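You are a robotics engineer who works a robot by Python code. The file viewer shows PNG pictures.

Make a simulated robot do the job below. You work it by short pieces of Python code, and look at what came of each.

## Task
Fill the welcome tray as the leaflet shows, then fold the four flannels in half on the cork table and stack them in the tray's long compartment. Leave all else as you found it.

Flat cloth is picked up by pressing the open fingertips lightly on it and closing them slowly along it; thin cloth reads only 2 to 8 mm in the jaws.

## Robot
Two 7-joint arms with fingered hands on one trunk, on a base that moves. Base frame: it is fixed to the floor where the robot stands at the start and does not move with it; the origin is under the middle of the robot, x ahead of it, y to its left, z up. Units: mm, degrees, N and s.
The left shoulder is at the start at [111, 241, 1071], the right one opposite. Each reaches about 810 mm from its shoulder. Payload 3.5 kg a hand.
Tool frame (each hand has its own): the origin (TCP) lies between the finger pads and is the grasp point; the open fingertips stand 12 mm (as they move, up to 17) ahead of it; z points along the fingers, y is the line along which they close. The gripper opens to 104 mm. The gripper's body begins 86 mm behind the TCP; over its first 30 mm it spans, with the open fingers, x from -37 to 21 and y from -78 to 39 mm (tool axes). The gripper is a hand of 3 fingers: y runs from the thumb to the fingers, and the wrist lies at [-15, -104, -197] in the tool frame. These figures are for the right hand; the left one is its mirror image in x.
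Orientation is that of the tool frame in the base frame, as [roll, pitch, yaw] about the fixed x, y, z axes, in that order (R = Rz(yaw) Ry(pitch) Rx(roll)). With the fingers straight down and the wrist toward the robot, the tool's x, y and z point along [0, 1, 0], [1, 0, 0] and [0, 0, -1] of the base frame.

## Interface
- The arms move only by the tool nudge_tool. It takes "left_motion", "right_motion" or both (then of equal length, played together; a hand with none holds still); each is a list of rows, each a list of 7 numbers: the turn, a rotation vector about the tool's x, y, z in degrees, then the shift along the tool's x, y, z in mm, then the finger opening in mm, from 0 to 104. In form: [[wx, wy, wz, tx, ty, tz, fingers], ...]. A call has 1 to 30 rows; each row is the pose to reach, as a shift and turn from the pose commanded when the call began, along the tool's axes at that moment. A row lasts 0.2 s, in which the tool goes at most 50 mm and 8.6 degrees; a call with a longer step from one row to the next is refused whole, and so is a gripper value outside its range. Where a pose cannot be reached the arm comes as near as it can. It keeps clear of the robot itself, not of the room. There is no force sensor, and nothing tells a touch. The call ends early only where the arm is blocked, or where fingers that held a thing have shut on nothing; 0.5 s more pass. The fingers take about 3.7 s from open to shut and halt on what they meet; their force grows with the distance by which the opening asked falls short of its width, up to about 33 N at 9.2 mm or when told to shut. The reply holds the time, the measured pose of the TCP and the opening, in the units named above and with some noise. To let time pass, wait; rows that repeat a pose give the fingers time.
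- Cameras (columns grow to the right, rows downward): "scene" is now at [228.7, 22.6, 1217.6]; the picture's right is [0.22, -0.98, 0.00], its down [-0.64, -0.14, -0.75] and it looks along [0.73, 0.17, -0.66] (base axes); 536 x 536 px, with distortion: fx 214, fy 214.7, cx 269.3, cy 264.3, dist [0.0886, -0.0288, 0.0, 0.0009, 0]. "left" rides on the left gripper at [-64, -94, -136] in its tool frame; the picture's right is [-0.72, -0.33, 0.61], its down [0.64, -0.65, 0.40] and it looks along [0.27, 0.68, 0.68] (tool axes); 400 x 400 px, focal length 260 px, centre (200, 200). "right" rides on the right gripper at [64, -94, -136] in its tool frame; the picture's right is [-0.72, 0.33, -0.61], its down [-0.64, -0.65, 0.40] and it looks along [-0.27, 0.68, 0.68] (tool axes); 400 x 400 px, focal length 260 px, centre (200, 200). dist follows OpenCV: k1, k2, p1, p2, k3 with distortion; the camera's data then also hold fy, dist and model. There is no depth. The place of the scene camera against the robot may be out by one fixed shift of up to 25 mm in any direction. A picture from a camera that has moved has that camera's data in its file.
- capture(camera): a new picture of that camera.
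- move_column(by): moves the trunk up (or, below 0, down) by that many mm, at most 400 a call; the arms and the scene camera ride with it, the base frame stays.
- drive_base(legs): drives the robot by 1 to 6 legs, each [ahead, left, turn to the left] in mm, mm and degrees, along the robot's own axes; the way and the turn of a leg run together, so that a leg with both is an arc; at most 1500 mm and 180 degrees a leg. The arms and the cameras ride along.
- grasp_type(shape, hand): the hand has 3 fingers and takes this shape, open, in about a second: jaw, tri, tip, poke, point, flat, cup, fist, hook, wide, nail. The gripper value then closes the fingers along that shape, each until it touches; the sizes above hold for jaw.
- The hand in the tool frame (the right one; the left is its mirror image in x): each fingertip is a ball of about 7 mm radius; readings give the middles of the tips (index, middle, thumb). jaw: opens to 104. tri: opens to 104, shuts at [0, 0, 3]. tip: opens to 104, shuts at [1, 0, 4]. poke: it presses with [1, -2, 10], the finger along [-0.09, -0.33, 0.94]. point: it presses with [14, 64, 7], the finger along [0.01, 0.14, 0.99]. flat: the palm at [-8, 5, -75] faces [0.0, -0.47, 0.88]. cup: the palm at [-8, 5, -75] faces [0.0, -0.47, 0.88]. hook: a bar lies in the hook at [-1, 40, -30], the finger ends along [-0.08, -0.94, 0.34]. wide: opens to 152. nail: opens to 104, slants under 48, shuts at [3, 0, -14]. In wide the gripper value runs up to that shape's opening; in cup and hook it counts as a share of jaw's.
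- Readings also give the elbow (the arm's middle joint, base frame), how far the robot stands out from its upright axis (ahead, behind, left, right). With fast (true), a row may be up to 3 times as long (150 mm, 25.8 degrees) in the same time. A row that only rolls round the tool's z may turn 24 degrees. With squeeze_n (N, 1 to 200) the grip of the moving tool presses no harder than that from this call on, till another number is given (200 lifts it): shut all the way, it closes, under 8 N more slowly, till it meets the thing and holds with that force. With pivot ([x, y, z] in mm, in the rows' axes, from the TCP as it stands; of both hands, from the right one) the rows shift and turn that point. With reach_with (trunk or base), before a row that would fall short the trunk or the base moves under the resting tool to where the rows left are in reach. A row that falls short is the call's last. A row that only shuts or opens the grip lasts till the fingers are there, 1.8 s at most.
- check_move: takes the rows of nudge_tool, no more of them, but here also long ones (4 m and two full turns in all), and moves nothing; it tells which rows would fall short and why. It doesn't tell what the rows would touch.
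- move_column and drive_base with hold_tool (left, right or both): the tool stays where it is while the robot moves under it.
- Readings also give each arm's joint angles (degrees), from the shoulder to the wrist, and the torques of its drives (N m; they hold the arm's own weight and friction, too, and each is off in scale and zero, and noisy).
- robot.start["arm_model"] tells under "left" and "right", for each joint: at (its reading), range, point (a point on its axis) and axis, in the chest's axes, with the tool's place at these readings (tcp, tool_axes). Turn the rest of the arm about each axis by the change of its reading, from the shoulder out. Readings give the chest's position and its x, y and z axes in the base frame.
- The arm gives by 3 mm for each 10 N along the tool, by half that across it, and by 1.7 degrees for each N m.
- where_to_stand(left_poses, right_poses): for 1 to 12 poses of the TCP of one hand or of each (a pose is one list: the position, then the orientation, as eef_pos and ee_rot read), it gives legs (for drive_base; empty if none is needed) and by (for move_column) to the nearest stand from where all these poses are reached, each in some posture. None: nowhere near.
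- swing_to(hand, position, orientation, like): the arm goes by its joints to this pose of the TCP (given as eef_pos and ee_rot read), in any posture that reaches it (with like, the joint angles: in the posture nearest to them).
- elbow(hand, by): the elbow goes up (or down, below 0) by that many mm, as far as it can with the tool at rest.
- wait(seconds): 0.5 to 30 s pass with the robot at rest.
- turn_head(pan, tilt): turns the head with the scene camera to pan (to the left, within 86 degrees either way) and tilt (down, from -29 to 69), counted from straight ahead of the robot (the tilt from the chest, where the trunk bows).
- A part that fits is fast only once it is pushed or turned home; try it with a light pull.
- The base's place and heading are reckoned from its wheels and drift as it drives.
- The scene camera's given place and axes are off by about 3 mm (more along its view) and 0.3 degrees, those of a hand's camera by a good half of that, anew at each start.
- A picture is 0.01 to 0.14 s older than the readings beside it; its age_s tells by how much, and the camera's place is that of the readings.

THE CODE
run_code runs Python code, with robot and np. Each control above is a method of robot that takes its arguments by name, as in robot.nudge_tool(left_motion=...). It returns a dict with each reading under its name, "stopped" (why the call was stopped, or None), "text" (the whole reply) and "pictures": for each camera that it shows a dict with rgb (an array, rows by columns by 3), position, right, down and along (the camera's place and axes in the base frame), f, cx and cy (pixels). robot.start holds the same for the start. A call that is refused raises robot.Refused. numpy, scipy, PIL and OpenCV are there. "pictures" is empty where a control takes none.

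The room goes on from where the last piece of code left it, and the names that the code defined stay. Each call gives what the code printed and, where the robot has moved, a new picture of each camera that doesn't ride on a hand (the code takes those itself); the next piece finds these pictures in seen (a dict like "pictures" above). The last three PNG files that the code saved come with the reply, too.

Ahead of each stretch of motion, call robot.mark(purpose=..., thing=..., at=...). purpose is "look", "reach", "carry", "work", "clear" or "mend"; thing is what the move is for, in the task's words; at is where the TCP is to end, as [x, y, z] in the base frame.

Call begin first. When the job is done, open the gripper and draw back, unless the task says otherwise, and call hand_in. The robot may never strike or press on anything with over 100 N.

Request:
begin()

```text
The code runs in /workdir/runs/start0.
time: 0.0
left_eef_pos: [307.6, 535.7, 948.8]
left_ee_rot: [180.0, 0.0, 90.0]
left_opening: 103.6
left_shape: jaw
left_fingertips: [[-6.4, 57.5, 2.8], [10.8, 59.3, 4.2], [-0.2, -59.0, 1.0]]
left_joint angles: [-37.4, 53.5, 90.6, 121.9, 90.3, -91.4, -4.5]
left_joint torques: [-0.57, 6.13, 6.14, 0.52, 0.02, 0.52, 0.13]
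left_elbow: [-12.0, 500.0, 975.0]
right_eef_pos: [547.1, -105.2, 986.0]
right_ee_rot: [-180.0, 0.0, 90.1]
right_opening: 103.6
right_shape: jaw
right_fingertips: [[5.5, 58.2, 2.9], [-11.1, 59.2, 3.9], [-0.4, -58.9, 2.1]]
right_joint angles: [109.7, 32.7, -73.6, 112.6, 64.5, -97.9, 74.1]
right_joint torques: [12.17, -0.04, 5.82, -1.33, -0.49, 0.13, -0.04]
right_elbow: [378.0, -380.1, 1102.0]
trunk travel left (down, up): [-170.0, 584.0]
robot x, y, heading: [-0.4, 1.5, 0.1]
stands out: [620.0, 240.0, 590.0, 450.0]
chest position: [91.8, 0.0, 1075.7]
chest axes: [[0.9669, 0.0, -0.255], [0.0, 1.0, 0.0], [0.255, 0.0, 0.9669]]
head pan, tilt: [12.7, 41.3]
at 0 s; pictures: scene
```

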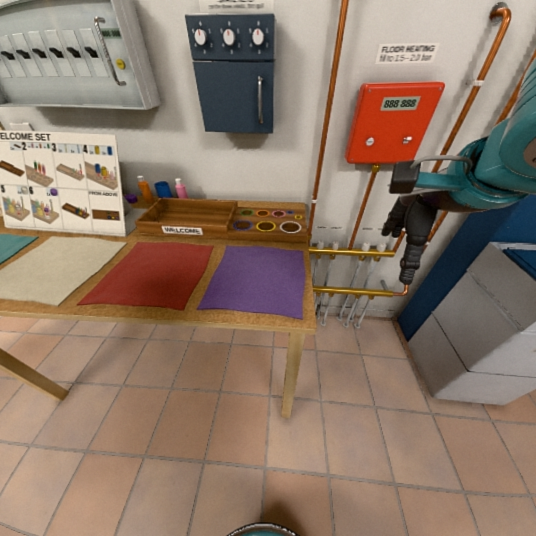

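```python
import json
from PIL import Image
print(robot.start.keys())
print(robot.start['arm_model'])
for k,v in robot.start['pictures'].items():
    print(k,{a:(b if a!='rgb' else b.shape) for a,b in v.items()})
def save(p,name,s=2,box=None):
    im=Image.fromarray(np.asarray(p['rgb']).astype(np.uint8))
    if box: im=im.crop(box)
    im=im.resize((int(im.width*s),int(im.height*s)),Image.LANCZOS); im.save(name)
save(robot.start['pictures']['scene'],'s0.png',4,(0,110,330,340))
for c in ['left','right']:
    r=robot.capture(camera=c)
    p=r['pictures'][c]
    print({a:(b if a!='rgb' else b.shape) for a,b in p.items()})
    save(p,c+'.png',2)
print([m for m in dir(robot) if not m.startswith('_')])
```

```text
dict_keys(['stopped', 'text', 'time', 'left_eef_pos', 'left_ee_rot', 'left_opening', 'left_shape', 'left_fingertips', 'left_joint angles', 'left_joint torques', 'left_elbow', 'right_eef_pos', 'right_ee_rot', 'right_opening', 'right_shape', 'right_fingertips', 'right_joint angles', 'right_joint torques', 'right_elbow', 'trunk travel left (down, up)', 'robot x, y, heading', 'stands out', 'chest position', 'chest axes', 'head pan, tilt', 'pictures', 'arm_model'])
{'left': {'at': [-37.39, 53.5, 90.65, 121.92, 90.3, -91.38, -4.55], 'range': [[-66.0, 170.0], [-23.0, 147.0], [-147.0, 147.0], [2.0, 144.0], [-164.0, 164.0], [-115.0, 115.0], [-172.0, 172.0]], 'point': [[20.0, 173.5, 0.0], [20.0, 240.5, 0.0], [-12.7, 313.3, -42.8], [-75.2, 500.0, -124.0], [-23.5, 535.8, -54.6], [89.7, 550.9, 96.4], [132.9, 550.9, 62.4]], 'axis': [[0.0, -1.0, 0.0], [0.7945, 0.0, -0.6072], [0.3612, -0.8038, 0.4726], [0.8, 0.0067, -0.6], [-0.5976, -0.0798, -0.7978], [0.0491, -0.9968, 0.063], [-0.7857, 0.0004, 0.6186]], 'slides': [False, False, False, False, False, False, False], 'tcp': [241.0, 535.7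, -67.7], 'tool_axes': [[0.0, 1.0, -0.0007], [0.9669, 0.0002, 0.2552], [0.2552, -0.0007, -0.9669]]}, 'right': {'at': [109.72, 32.7, -73.62, 112.57, 64.54, -97.92, 74.13], 'range': [[-66.0, 170.0], [-23.0, 147.0], [-147.0, 147.0], [2.0, 144.0], [-164.0, 164.0], [-115.0, 115.0], [-172.0, 172.0]], 'point': [[20.0, -173.5, 0.0], [20.0, -240.5, 0.0], [91.7, -289.4, 25.7], [270.2, -380.2, 98.3], [300.8, -300.8, 137.2], [311.9, -120.4, 193.5], [355.1, -120.4, 159.5]], 'axis': [[0.0, -1.0, 0.0], [0.3374, 0.0, -0.9414], [0.7922, -0.5402, 0.284], [-0.4671, -0.2373, 0.8518], [0.0586, 0.9529, 0.2976], [0.5957, -0.2726, 0.7555], [0.7853, 0.0004, -0.6191]], 'slides': [False, False, False, False, False, False, False], 'tcp': [463.1, -105.2, 29.4], 'tool_axes': [[-0.0009, 1.0, -0.0005], [0.967, 0.0009, 0.2546], [0.2546, -0.0002, -0.967]]}}
scene {'position': array([ 228.7,   22.6, 1217.6]), 'right': array([ 0.2197, -0.9756,  0.    ]), 'down': array([-0.6434, -0.1449, -0.7517]), 'along': array([ 0.7333,  0.1651, -0.6595]), 'f': 214.0, 'cx': 269.3, 'cy': 264.3, 'fy': 214.7, 'dist': array([ 0.0886, -0.0288,  0.    ,  0.0009,  0.    ]), 'model': 'radial', 'age_s': 0.022, 'rgb': (536, 536, 3)}
right {'position': array([ 453. ,  -41.1, 1121.1]), 'right': array([ 0.3256, -0.719 ,  0.6141]), 'down': array([-0.6522, -0.6409, -0.4047]), 'along': array([ 0.6845, -0.2688, -0.6776]), 'f': 259.5, 'cx': 200.0, 'cy': 200.0, 'age_s': 0.037, 'rgb': (400, 400, 3)}
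left {'position': array([ 212.3,  471.9, 1084.6]), 'right': array([-0.3257, -0.7196, -0.6132]), 'down': array([-0.6518,  0.6407, -0.4058]), 'along': array([ 0.6849,  0.2675, -0.6777]), 'f': 259.5, 'cx': 200.0, 'cy': 200.0, 'age_s': 0.023, 'rgb': (400, 400, 3)}
{'position': array([ 212.3,  471.9, 1084.6]), 'right': array([-0.3257, -0.7196, -0.6132]), 'down': array([-0.6518,  0.6407, -0.4058]), 'along': array([ 0.6849,  0.2675, -0.6777]), 'f': 259.5, 'cx': 200.0, 'cy': 200.0, 'age_s': 0.023, 'rgb': (400, 400, 3)}
{'position': array([ 453. ,  -41.1, 1121.1]), 'right': array([ 0.3256, -0.719 ,  0.6141]), 'down': array([-0.6522, -0.6409, -0.4047]), 'along': array([ 0.6845, -0.2688, -0.6776]), 'f': 259.5, 'cx': 200.0, 'cy': 200.0, 'age_s': 0.037, 'rgb': (400, 400, 3)}
['Refused', 'start']
at 0 s; pictures: s0.png, left.png, right.png
```

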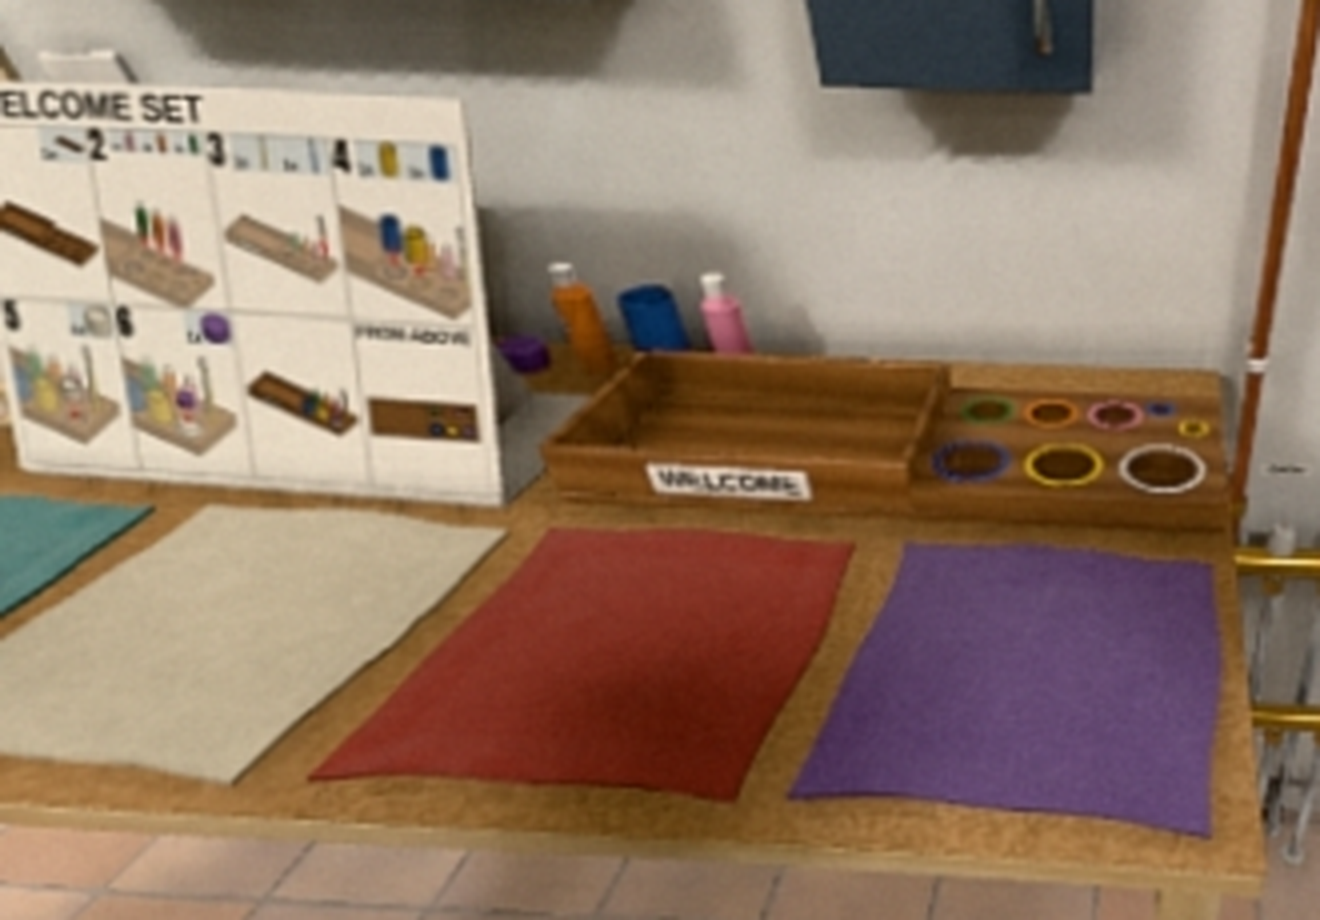

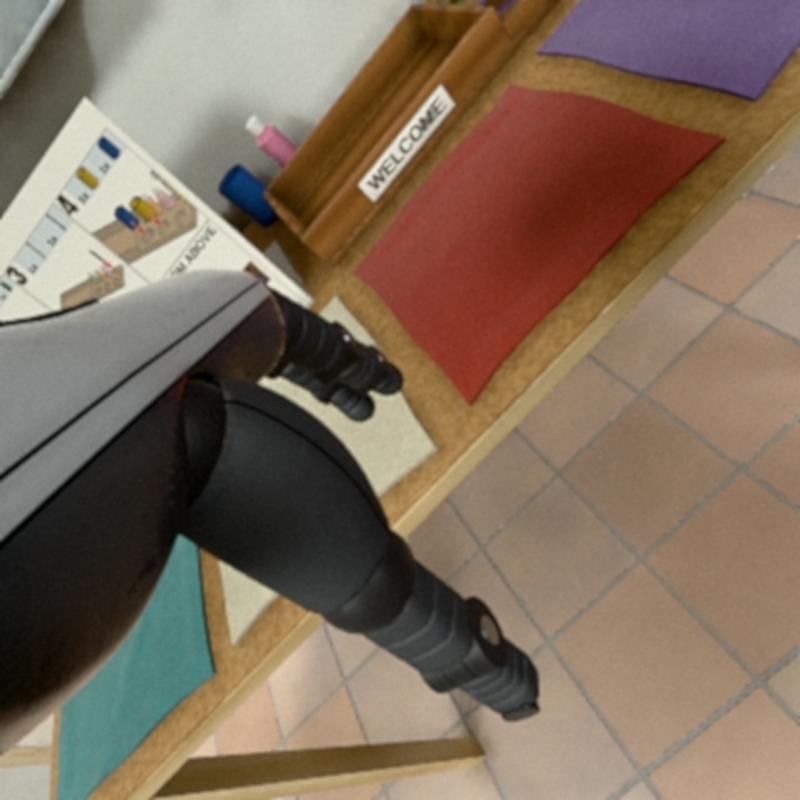

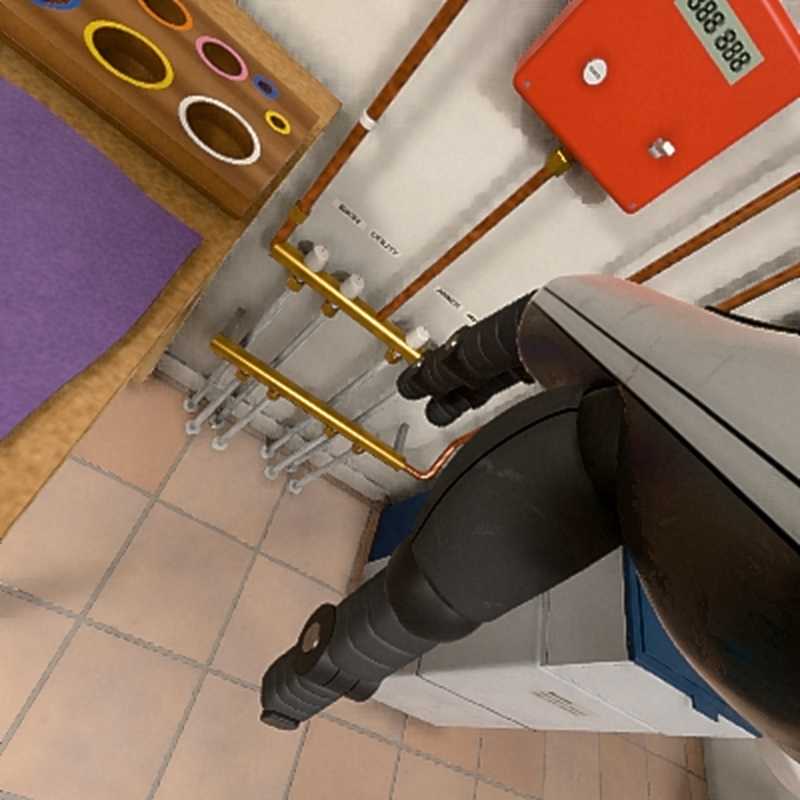

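```python
import cv2, pickle
from scipy.spatial.transform import Rotation as Rot
np.set_printoptions(precision=1,suppress=True,linewidth=160)
def ray(p,u,v):
    fx=p['f'];fy=p.get('fy',fx)
    if 'dist' in p:
        K=np.array([[fx,0,p['cx']],[0,fy,p['cy']],[0,0,1.]])
        xy=cv2.undistortPointsIter(np.array([[[u,v]]],float),K,np.array(p['dist'],float),None,None,(3,100,1e-9))[0,0]
    else: xy=[(u-p['cx'])/fx,(v-p['cy'])/fy]
    d=np.array(p['along'])+xy[0]*np.array(p['right'])+xy[1]*np.array(p['down'])
    return np.array(p['position'],float),d/np.linalg.norm(d)
def onz(p,u,v,z):
    o,d=ray(p,u,v); return o+d*(z-o[2])/d[2]
def proj(p,X):
    X=np.atleast_2d(np.array(X,float))-np.array(p['position'])
    x=X@np.array(p['right']);y=X@np.array(p['down']);z=X@np.array(p['along'])
    x=x/z;y=y/z
    if 'dist' in p:
        k1,k2,p1,p2,k3=p['dist'];r2=x*x+y*y;k=1+k1*r2+k2*r2**2+k3*r2**3
        x,y=x*k+2*p1*x*y+p2*(r2+2*x*x),y*k+p1*(r2+2*y*y)+2*p2*x*y
    return np.stack([p['cx']+p['f']*x,p['cy']+p.get('fy',p['f'])*y],-1).squeeze()
def tri(obs):
    A=np.zeros((3,3));b=np.zeros(3);rs=[]
    for p,u,v in obs:
        o,d=ray(p,u,v);M=np.eye(3)-np.outer(d,d);A+=M;b+=M@o;rs.append((o,M))
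    X=np.linalg.solve(A,b)
    return X,[round(float(np.linalg.norm(M@(X-o))),1) for o,M in rs]
def cap(c): return robot.capture(camera=c)['pictures'][c]
S0=robot.start['pictures']['scene'];L0=cap('left');R0=cap('right')
print(tri([(S0,1213/4,110+563/4),(R0,202/2,238/2)]))
print(tri([(S0,310/4,110+778/4),(L0,472/2,404/2)]))
print(tri([(S0,738/4,110+800/4),(L0,724/2,139/2)]))
print(tri([(S0,550/4,110+530/4),(L0,356/2,273/2)]))
print(tri([(S0,853/4,110+545/4),(L0,511/2,87/2)]))
print(tri([(S0,1162/4,110+468/4),(R0,220/2,130/2)]))
print(tri([(S0,1063/4,110+465/4),(R0,129/2,54/2)]))
robot.mark(purpose='look',thing='leaflet',at=[307.6,535.7,948.8])
r=robot.turn_head(pan=42,tilt=30)
print(r['text'])
S1=cap('scene');save(S1,'s1.png',2)
```

```text
(array([731. ,  34.3, 836.3]), [1.0, 1.0])
(array([455.2, 538. , 795.3]), [2.5, 2.5])
(array([498.5, 294.9, 784.3]), [1.8, 1.8])
(array([703.2, 569.3, 793.9]), [5.0, 5.0])
(array([746.5, 328.8, 789.8]), [3.6, 3.6])
(array([813.9,  84.5, 855.9]), [3.9, 3.9])
(array([822.2, 167.1, 842.5]), [4.1, 4.1])
time: 1.3
left_eef_pos: [307.6, 535.7, 948.8]
left_ee_rot: [180.0, 0.0, 90.0]
left_opening: 103.6
left_shape: jaw
left_fingertips: [[-6.4, 57.5, 2.8], [10.8, 59.3, 4.2], [-0.2, -59.0, 1.0]]
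left_joint angles: [-37.4, 53.5, 90.6, 121.9, 90.3, -91.4, -4.5]
left_joint torques: [-0.7, 6.17, 5.81, 0.6, 0.03, 0.53, 0.12]
left_elbow: [-12.0, 500.0, 975.0]
right_eef_pos: [547.1, -105.2, 986.0]
right_ee_rot: [-180.0, 0.0, 90.1]
right_opening: 103.6
right_shape: jaw
right_fingertips: [[5.5, 58.2, 2.9], [-11.1, 59.2, 3.9], [-0.4, -58.9, 2.1]]
right_joint angles: [109.7, 32.7, -73.6, 112.6, 64.5, -97.9, 74.1]
right_joint torques: [12.02, 0.17, 5.95, -1.57, -0.5, 0.11, -0.02]
right_elbow: [378.0, -380.1, 1102.0]
trunk travel left (down, up): [-170.0, 584.0]
robot x, y, heading: [-0.4, 1.5, 0.1]
stands out: [620.0, 240.0, 590.0, 450.0]
chest position: [91.8, 0.0, 1075.7]
chest axes: [[0.9669, 0.0, -0.255], [0.0, 1.0, 0.0], [0.255, 0.0, 0.9669]]
head pan, tilt: [41.9, 30.0]
at 1 s; pictures: scene, s1.png
```

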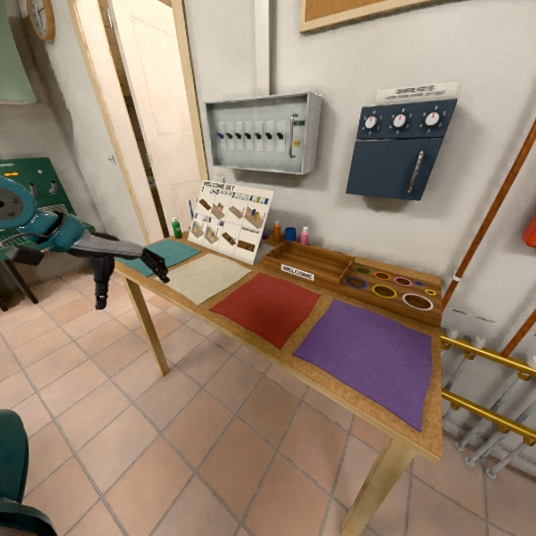

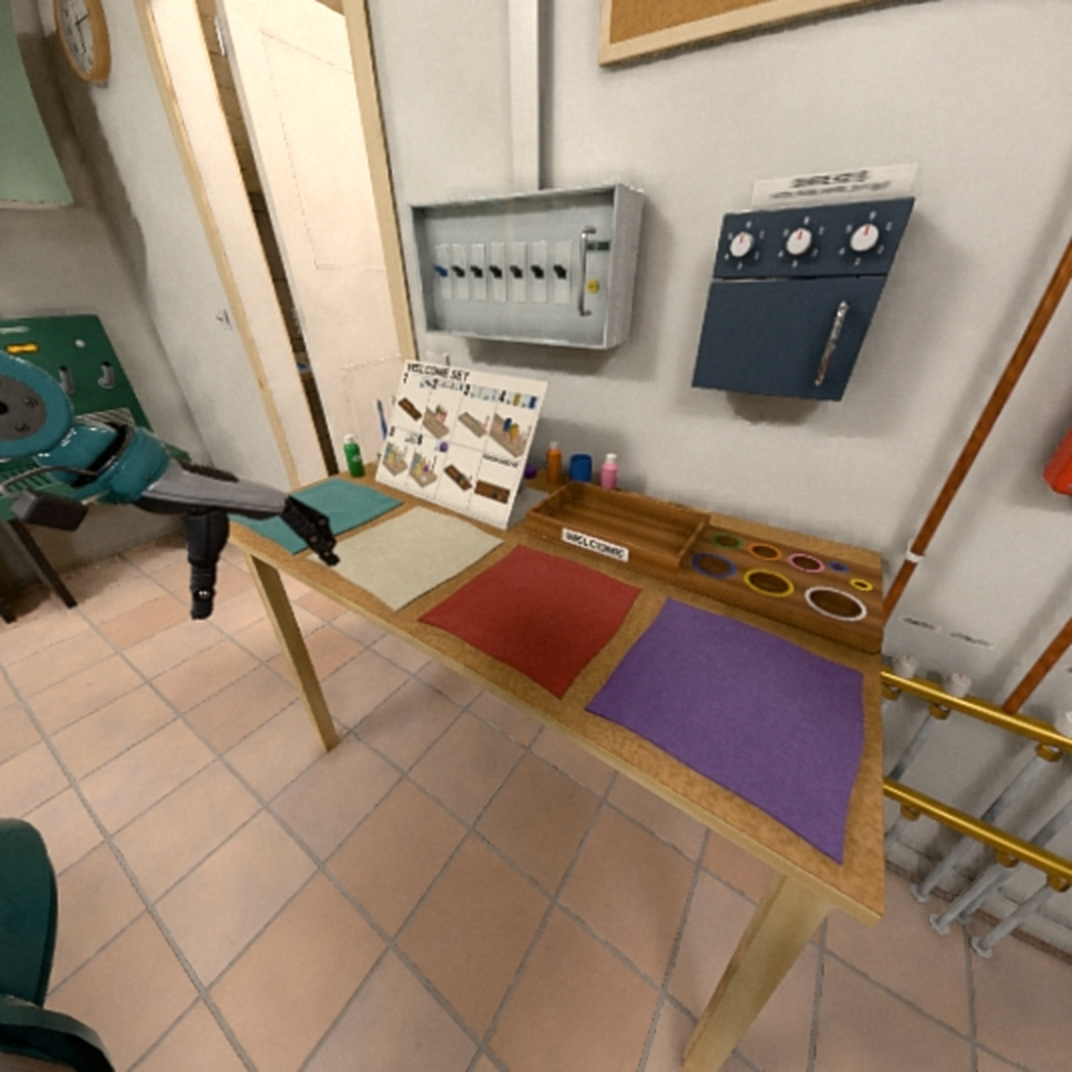

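```python
def avg(c,n=6):
    ps=[cap(c) for i in range(n)]
    p=dict(ps[-1]);p['rgb']=np.mean([q['rgb'] for q in ps],0).round().astype(np.uint8);return p
S1=avg('scene');L0=avg('left');R0=avg('right')
print({k:v for k,v in S1.items() if k!='rgb'})
save(S1,'a.png',7,(150,165,330,285))
save(S1,'b.png',5,(240,230,460,470))
save(L0,'c.png',3)
```

```text
{'position': array([ 211.7,   74.8, 1238.7]), 'right': array([ 0.7, -0.7,  0. ]), 'down': array([-0.4, -0.3, -0.9]), 'along': array([ 0.6,  0.6, -0.5]), 'f': 214.0, 'cx': 269.3, 'cy': 264.3, 'fy': 214.7, 'dist': array([ 0.1, -0. ,  0. ,  0. ,  0. ]), 'model': 'radial', 'age_s': 0.031}
at 1 s; pictures: a.png, b.png, c.png
```

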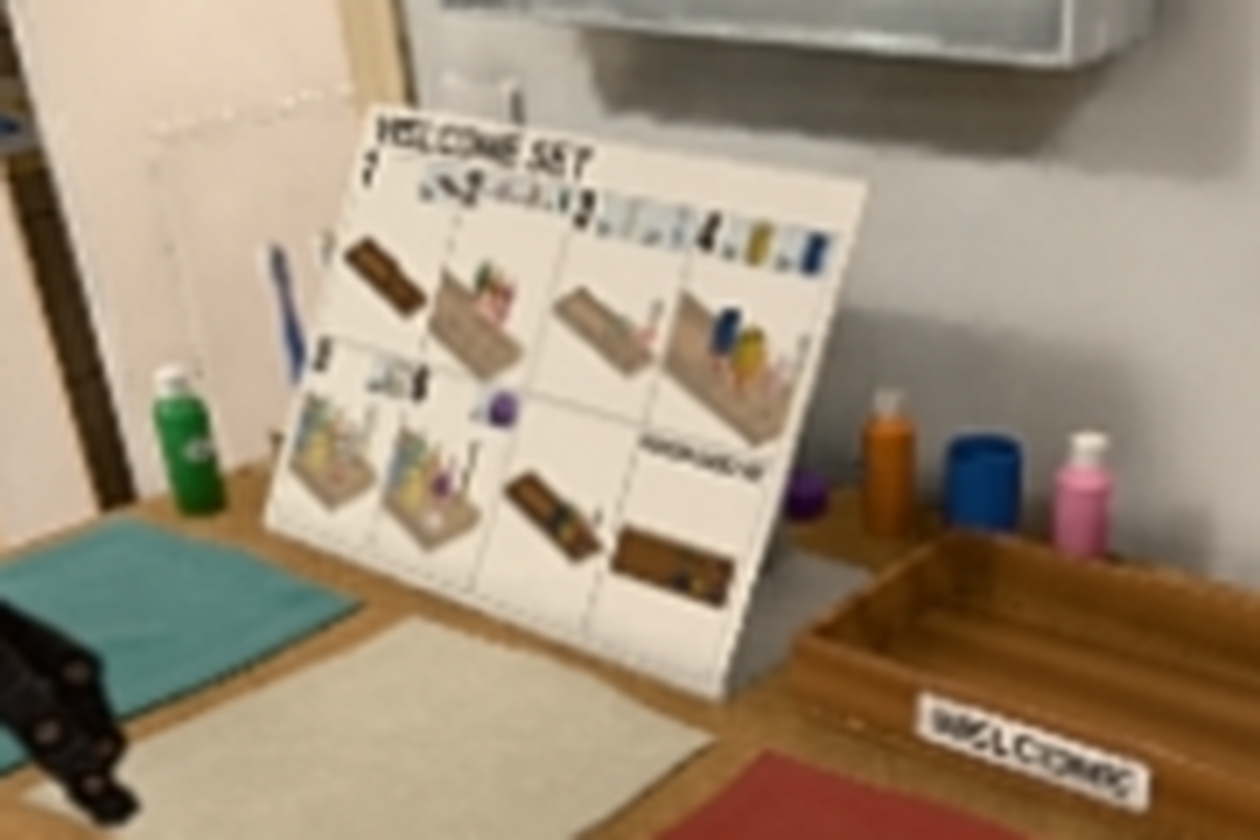

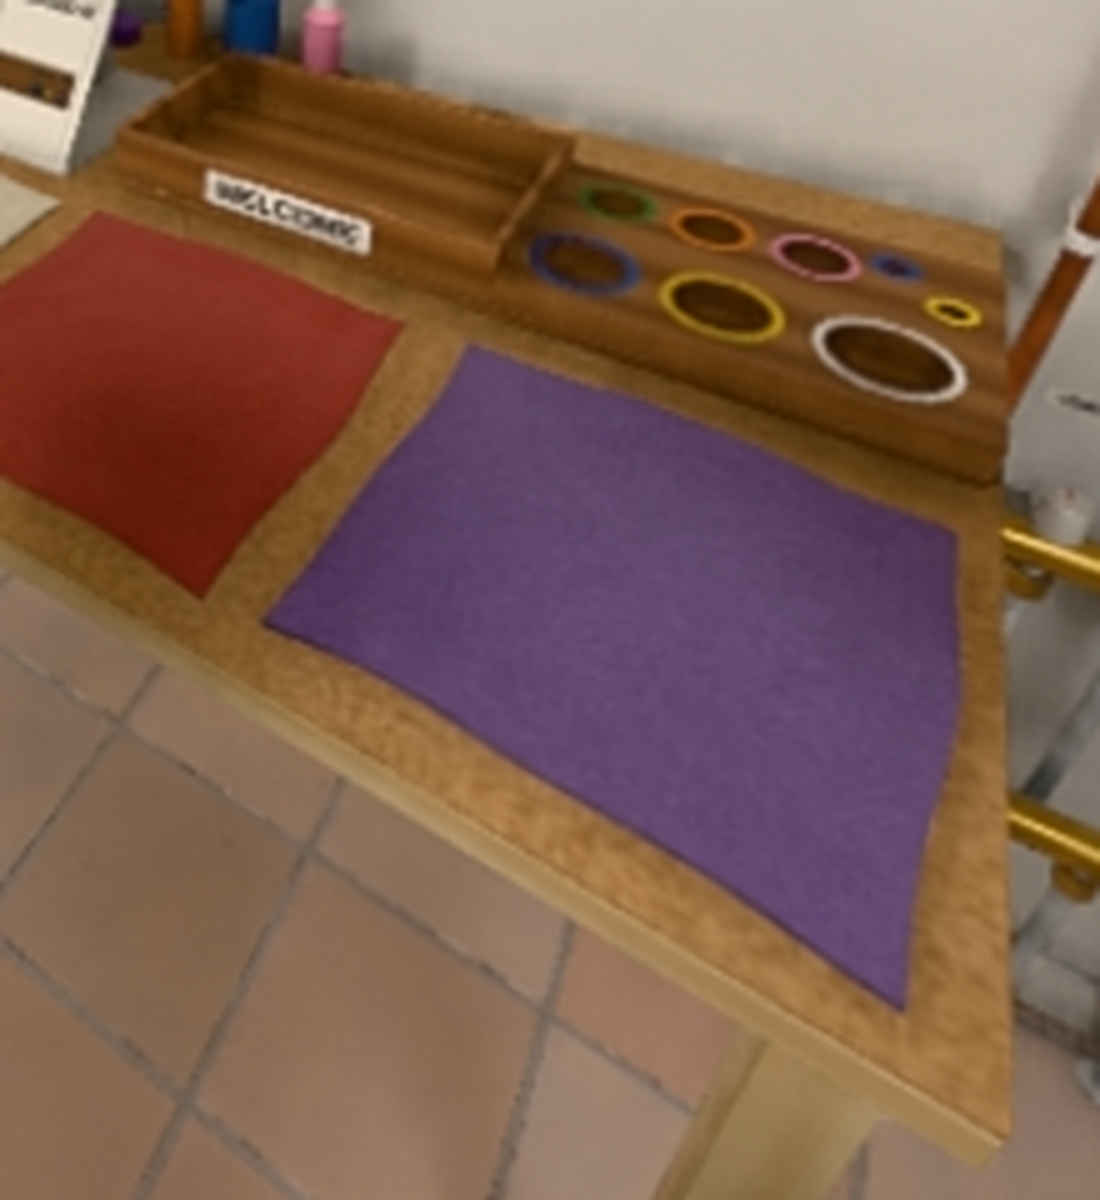

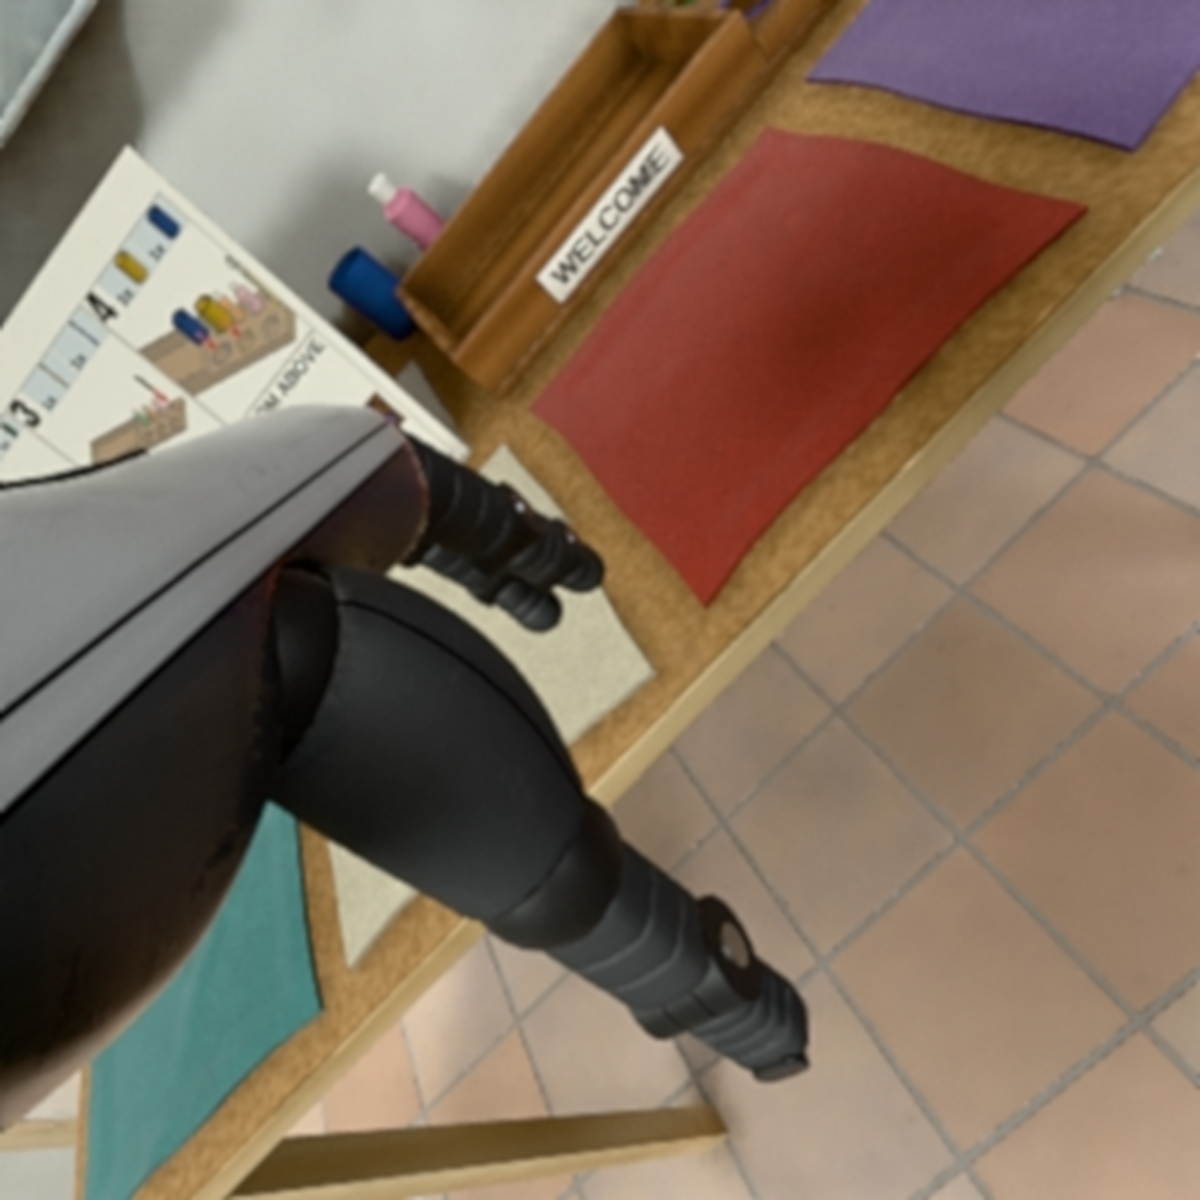

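```python
from scipy.optimize import least_squares
def s0(x,y): return (S0,x/4,110+y/4)
def s1b(x,y): return (S1,240+x/5,230+y/5)
def s1a(x,y): return (S1,150+x/7,165+y/7)
def l0(x,y): return (L0,x/3,y/3)
def r0(x,y): return (R0,x/2,y/2)
pts=[([s0(1213,563),s1b(958,534),r0(202,238)],1),
([s0(310,778),l0(706,605)],1),
([s0(738,800),s1b(204,598),l0(1087,208)],1),
([s0(550,530),s1b(94,212),l0(531,409)],1),
([s0(853,545),s1b(405,323),l0(766,128)],1),
([s0(905,544),s1b(470,344),l0(807,79)],1),
([s0(790,797),s1b(264,623),l0(1134,150)],1),
([s0(505,530),s1b(60,202),l0(503,445)],1),
([s0(234,783),l0(657,675)],1),
([s0(1162,468),s1b(889,358),r0(220,130)],0),
([s0(1063,465),s1b(722,307),r0(129,54)],0),
([s0(1115,414),s1b(815,257),r0(222,58)],0),
([s0(1193,428),s1b(953,312),r0(278,123)],0),
([s0(1160,409),s1b(897,266),r0(265,86)],0),
([s0(460,100),s1a(868,182),l0(129,146)],0),
([s0(711,277),s1a(1089,437),l0(376,180)],0),
]
def sh(p,d):
    if 'dist' in p:
        p=dict(p);p['position']=np.array(p['position'])+d
    return p
def res(x):
    d=x[:3];z=x[3];P=x[4:].reshape(-1,3);out=[]
    for (obs,t),X in zip(pts,P):
        for p,u,v in obs: out+=list(proj(sh(p,d),X)-[u,v])
        if t: out.append((X[2]-z)*1)
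    return np.array(out)
x0=np.r_[0,0,0,800,np.array([tri(o)[0] for o,t in pts]).ravel()]
sol=least_squares(res,x0);print(sol.x[:4]);print(sol.x[4:].reshape(-1,3));print(np.sqrt(np.mean(sol.fun**2)))
DS=sol.x[:3];ZT=sol.x[3]
def plan(p,z,x0,x1,y0,y1,s=1.0,grid=100):
    # picture: up = +x, left = +y
    W=int((y1-y0)*s);H=int((x1-x0)*s)
    yy=y1-(np.arange(W)+.5)/s;xx=x1-(np.arange(H)+.5)/s
    Y,X=np.meshgrid(yy,xx);P=np.stack([X,Y,np.full_like(X,z)],-1).reshape(-1,3)
    uv=(proj(p,P)-0.5).reshape(H,W,2).astype(np.float32)
    dd=((P-p['position'])@np.array(p['along'])).reshape(H,W)
    rr=np.linalg.norm(P-p['position'],axis=1).reshape(H,W)
    uv[dd/rr<0.45]=-10
    im=cv2.remap(np.ascontiguousarray(p['rgb']),uv[...,0],uv[...,1],cv2.INTER_CUBIC)
    if grid:
        ov=im.copy()
        for x in np.arange(np.ceil(x0/grid)*grid,x1,grid):
            v=int((x1-x)*s);cv2.line(ov,(0,v),(W,v),(255,255,255),1)
        for y in np.arange(np.ceil(y0/grid)*grid,y1,grid):
            u=int((y1-y)*s);cv2.line(ov,(u,0),(u,H),(255,255,255),1)
        im=cv2.addWeighted(im,.7,ov,.3,0)
        for x in np.arange(np.ceil(x0/grid)*grid,x1,grid):
            cv2.putText(im,'%d'%x,(2,int((x1-x)*s)-2),0,.4,(0,255,255),1)
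        for y in np.arange(np.ceil(y0/grid)*grid,y1,grid):
            cv2.putText(im,'%d'%y,(int((y1-y)*s)+2,12),0,.4,(0,255,255),1)
    return im
Image.fromarray(plan(sh(S1,DS),ZT,250,1200,-100,1400,0.9)).save('a.png')
```

```text
[  5.3   9.6 -16.9 787.8]
[[ 777.5   46.   787.9]
 [ 459.   539.3  787.9]
 [ 493.8  295.8  787.2]
 [ 704.   571.   788.1]
 [ 741.   328.9  788.3]
 [ 749.8  289.1  788.1]
 [ 501.3  266.2  787.5]
 [ 696.4  603.1  788.1]
 [ 446.7  579.1  787.4]
 [ 861.3   99.6  816.8]
 [ 850.6  182.5  816. ]
 [ 949.7  157.   813.7]
 [ 941.3   82.7  812.4]
 [ 967.1  117.   815.5]
 [ 866.8  642.8 1048.5]
 [ 981.5  559.6  892.2]]
0.34168806808367636
at 1 s; pictures: a.png
```

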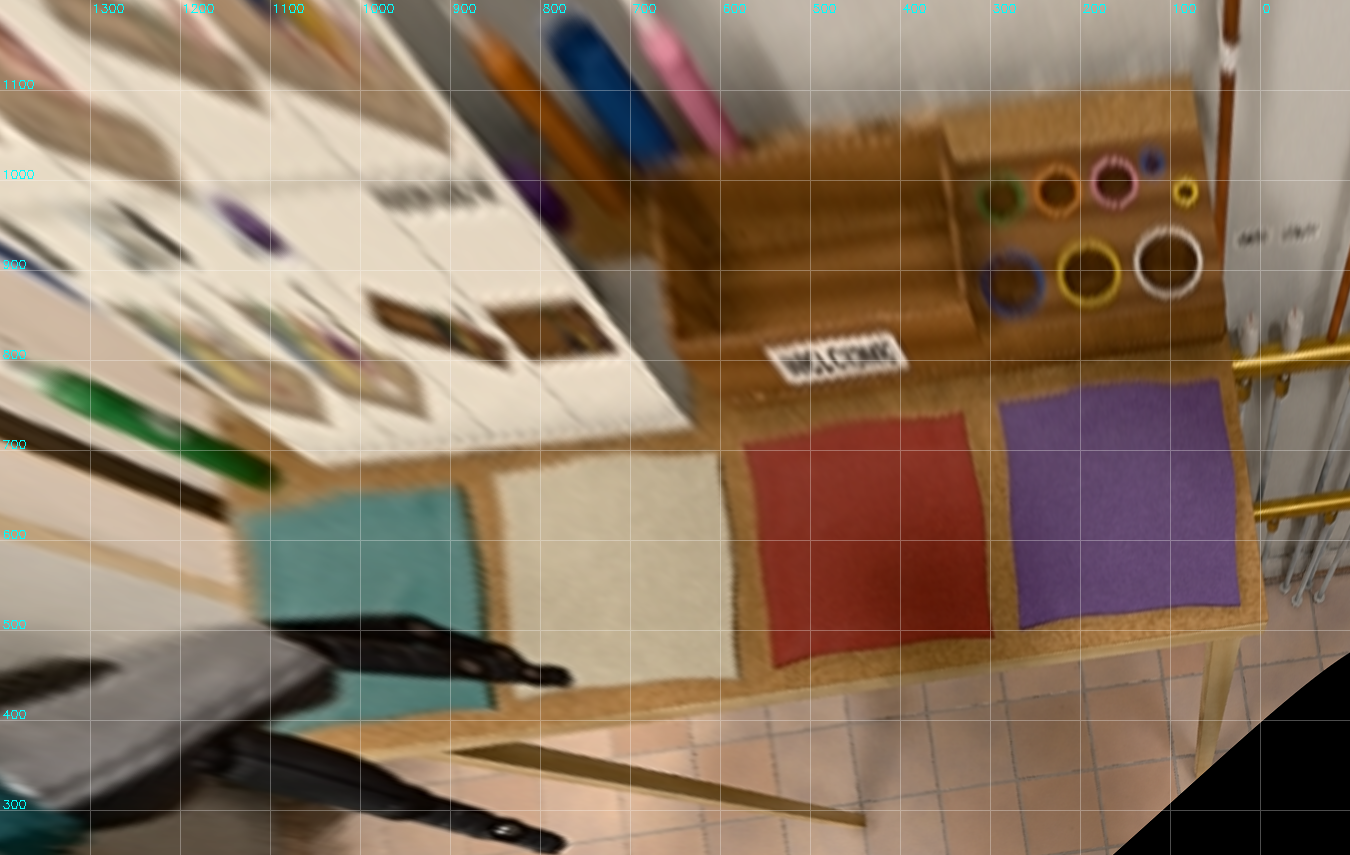

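```python
S1c=sh(S1,DS);S0c=sh(S0,DS)
for n,(u,v) in dict(standleg=(36,303),standleg2=(5,311),leftleg=(165,375),wallbase=(130,262),rightleg=(352,536)).items(): print(n,onz(S1c,u,v,0))
A=onz(S1c,240+1012/5,230+1135/5,ZT);B=onz(S1c,240+1003/5,230+230/5,ZT);print(A,B)
print(onz(S1c,240,230+530/5,ZT),onz(L0,1200/3,158/3,ZT),onz(L0,583/3,797/3,ZT),onz(L0,200/3,1185/3,ZT),onz(L0,80/3,1070/3,ZT))
print('fuse box', tri([(S0c,141,109),(S1c,305,175)]))
print('fuse box L', tri([(S0c,141,109),(L0,0,143/3)]))
Image.fromarray(plan(S1c,0,-600,1400,-200,3200,0.4,200)).save('a.png')
```

```text
standleg [  16.6 2512.8    0. ]
standleg2 [-156.  2562.5    0. ]
leftleg [ 405.4 1084.1    0. ]
wallbase [ 778.1 2700.6    0. ]
rightleg [572.5  15.7   0. ]
[512.5  -9.6 787.8] [1121.    76.6  787.8]
[454.6 398.1 787.8] [471.7 262.  787.8] [416.2 644.3 787.8] [373.4 969.3 787.8] [ 506.7 1128.4  787.8]
fuse box (array([ 744.9,  430.7, 1134. ]), [2.6, 2.6])
fuse box L (array([1200.9,  798.1, 1089.3]), [21.5, 21.5])
at 1 s; pictures: a.png
```

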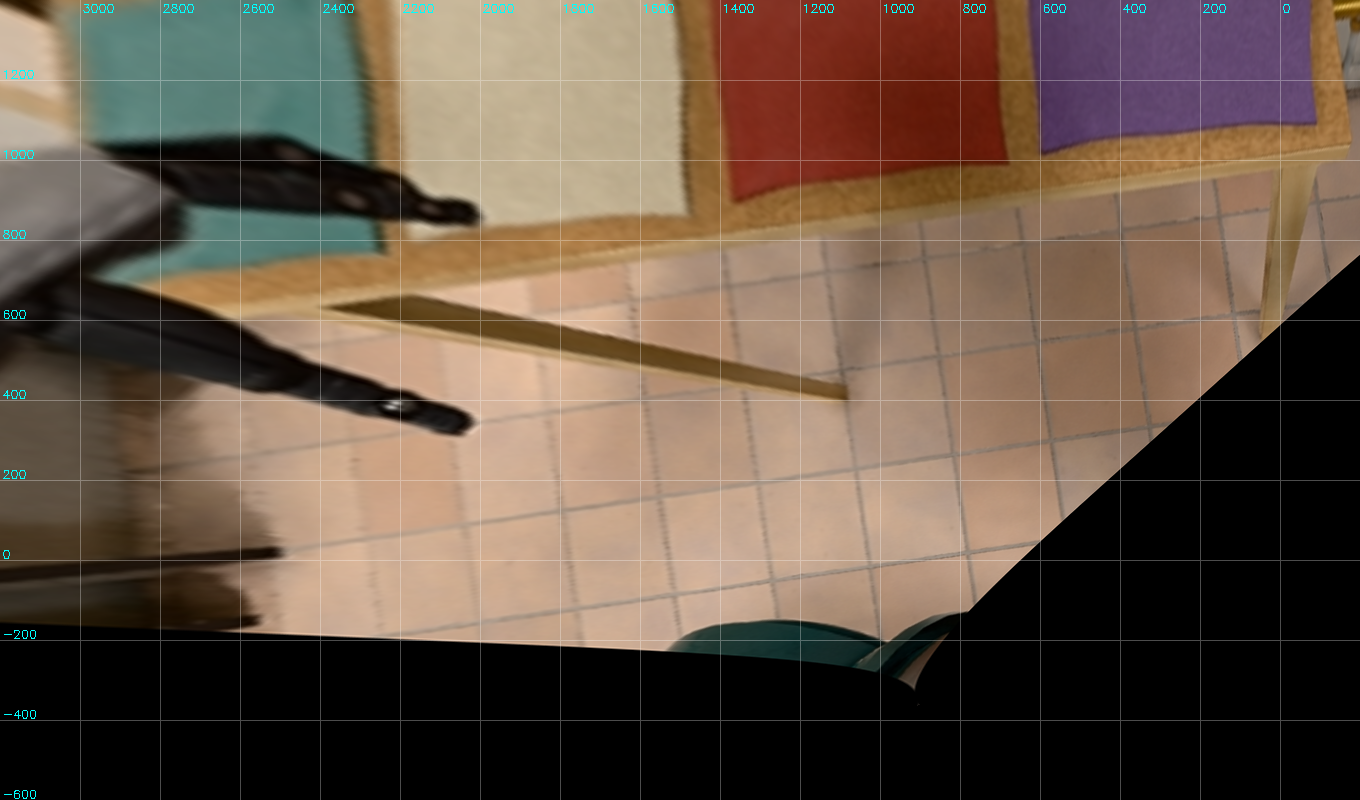

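```python
TH=np.radians(8.06);C0=np.array([512.5,-9.6])
def T2B(u,v,z=None):
    x=C0+u*np.array([np.cos(TH),np.sin(TH)])+v*np.array([-np.sin(TH),np.cos(TH)])
    return x if z is None else np.r_[x,z]
def B2T(X):
    X=np.array(X,float);d=X[:2]-C0
    o=np.array([d@[np.cos(TH),np.sin(TH)],d@[-np.sin(TH),np.cos(TH)]])
    return np.r_[o,X[2:]]
ST=r
def brief(r):
    print('t',r['time'],'stopped',r['stopped'],'base',r['robot x, y, heading'],'chest',r['chest position'],'trunk',r['trunk travel left (down, up)'])
    for h in ['left','right']:
        print(' ',h,'T',B2T(r[h+'_eef_pos']),'rot',r[h+'_ee_rot'],'open',r[h+'_opening'],'q',r[h+'_joint angles'],'elbowT',B2T(r[h+'_elbow']))
def leg_to(X,Y,H):
    x,y,h=ST['robot x, y, heading'];a=np.radians(h);d=np.array([X-x,Y-y])
    return [float(d@[np.cos(a),np.sin(a)]),float(d@[-np.sin(a),np.cos(a)]),float((H-h+180)%360-180)]
tg=T2B(-430,920);lg=leg_to(*tg,8.06);print(tg,lg)
robot.mark(purpose='look',thing='leaflet',at=list(T2B(117,815,986)))
ST=robot.drive_base(legs=[lg]);brief(ST)
ST=robot.turn_head(pan=0,tilt=35)
S2=avg('scene');R2=avg('right');L2=avg('left')
save(S2,'a.png',2);save(R2,'b.png',3);save(L2,'c.png',2)
```

```text
[-42.2 841. ] [-40.38029062295209, 839.5934837523441, 7.960000000000008]
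t 6.1 stopped None base [-96.5, 837.0, 8.0] chest [-7.5, 848.7, 1075.7] trunk [-170.0, 584.0]
  left T [-179.  1458.5  948.7] rot [180.0, 0.0, 98.1] open 103.6 q [-37.4, 53.5, 90.6, 121.9, 90.3, -91.4, -4.5] elbowT [-499.  1422.6  975. ]
  right T [ 60.9 817.7 986. ] rot [180.0, 0.0, 98.1] open 103.6 q [109.7, 32.7, -73.6, 112.6, 64.5, -97.9, 74.1] elbowT [-107.6  542.  1102. ]
at 8 s; pictures: scene, a.png, b.png, c.png
```

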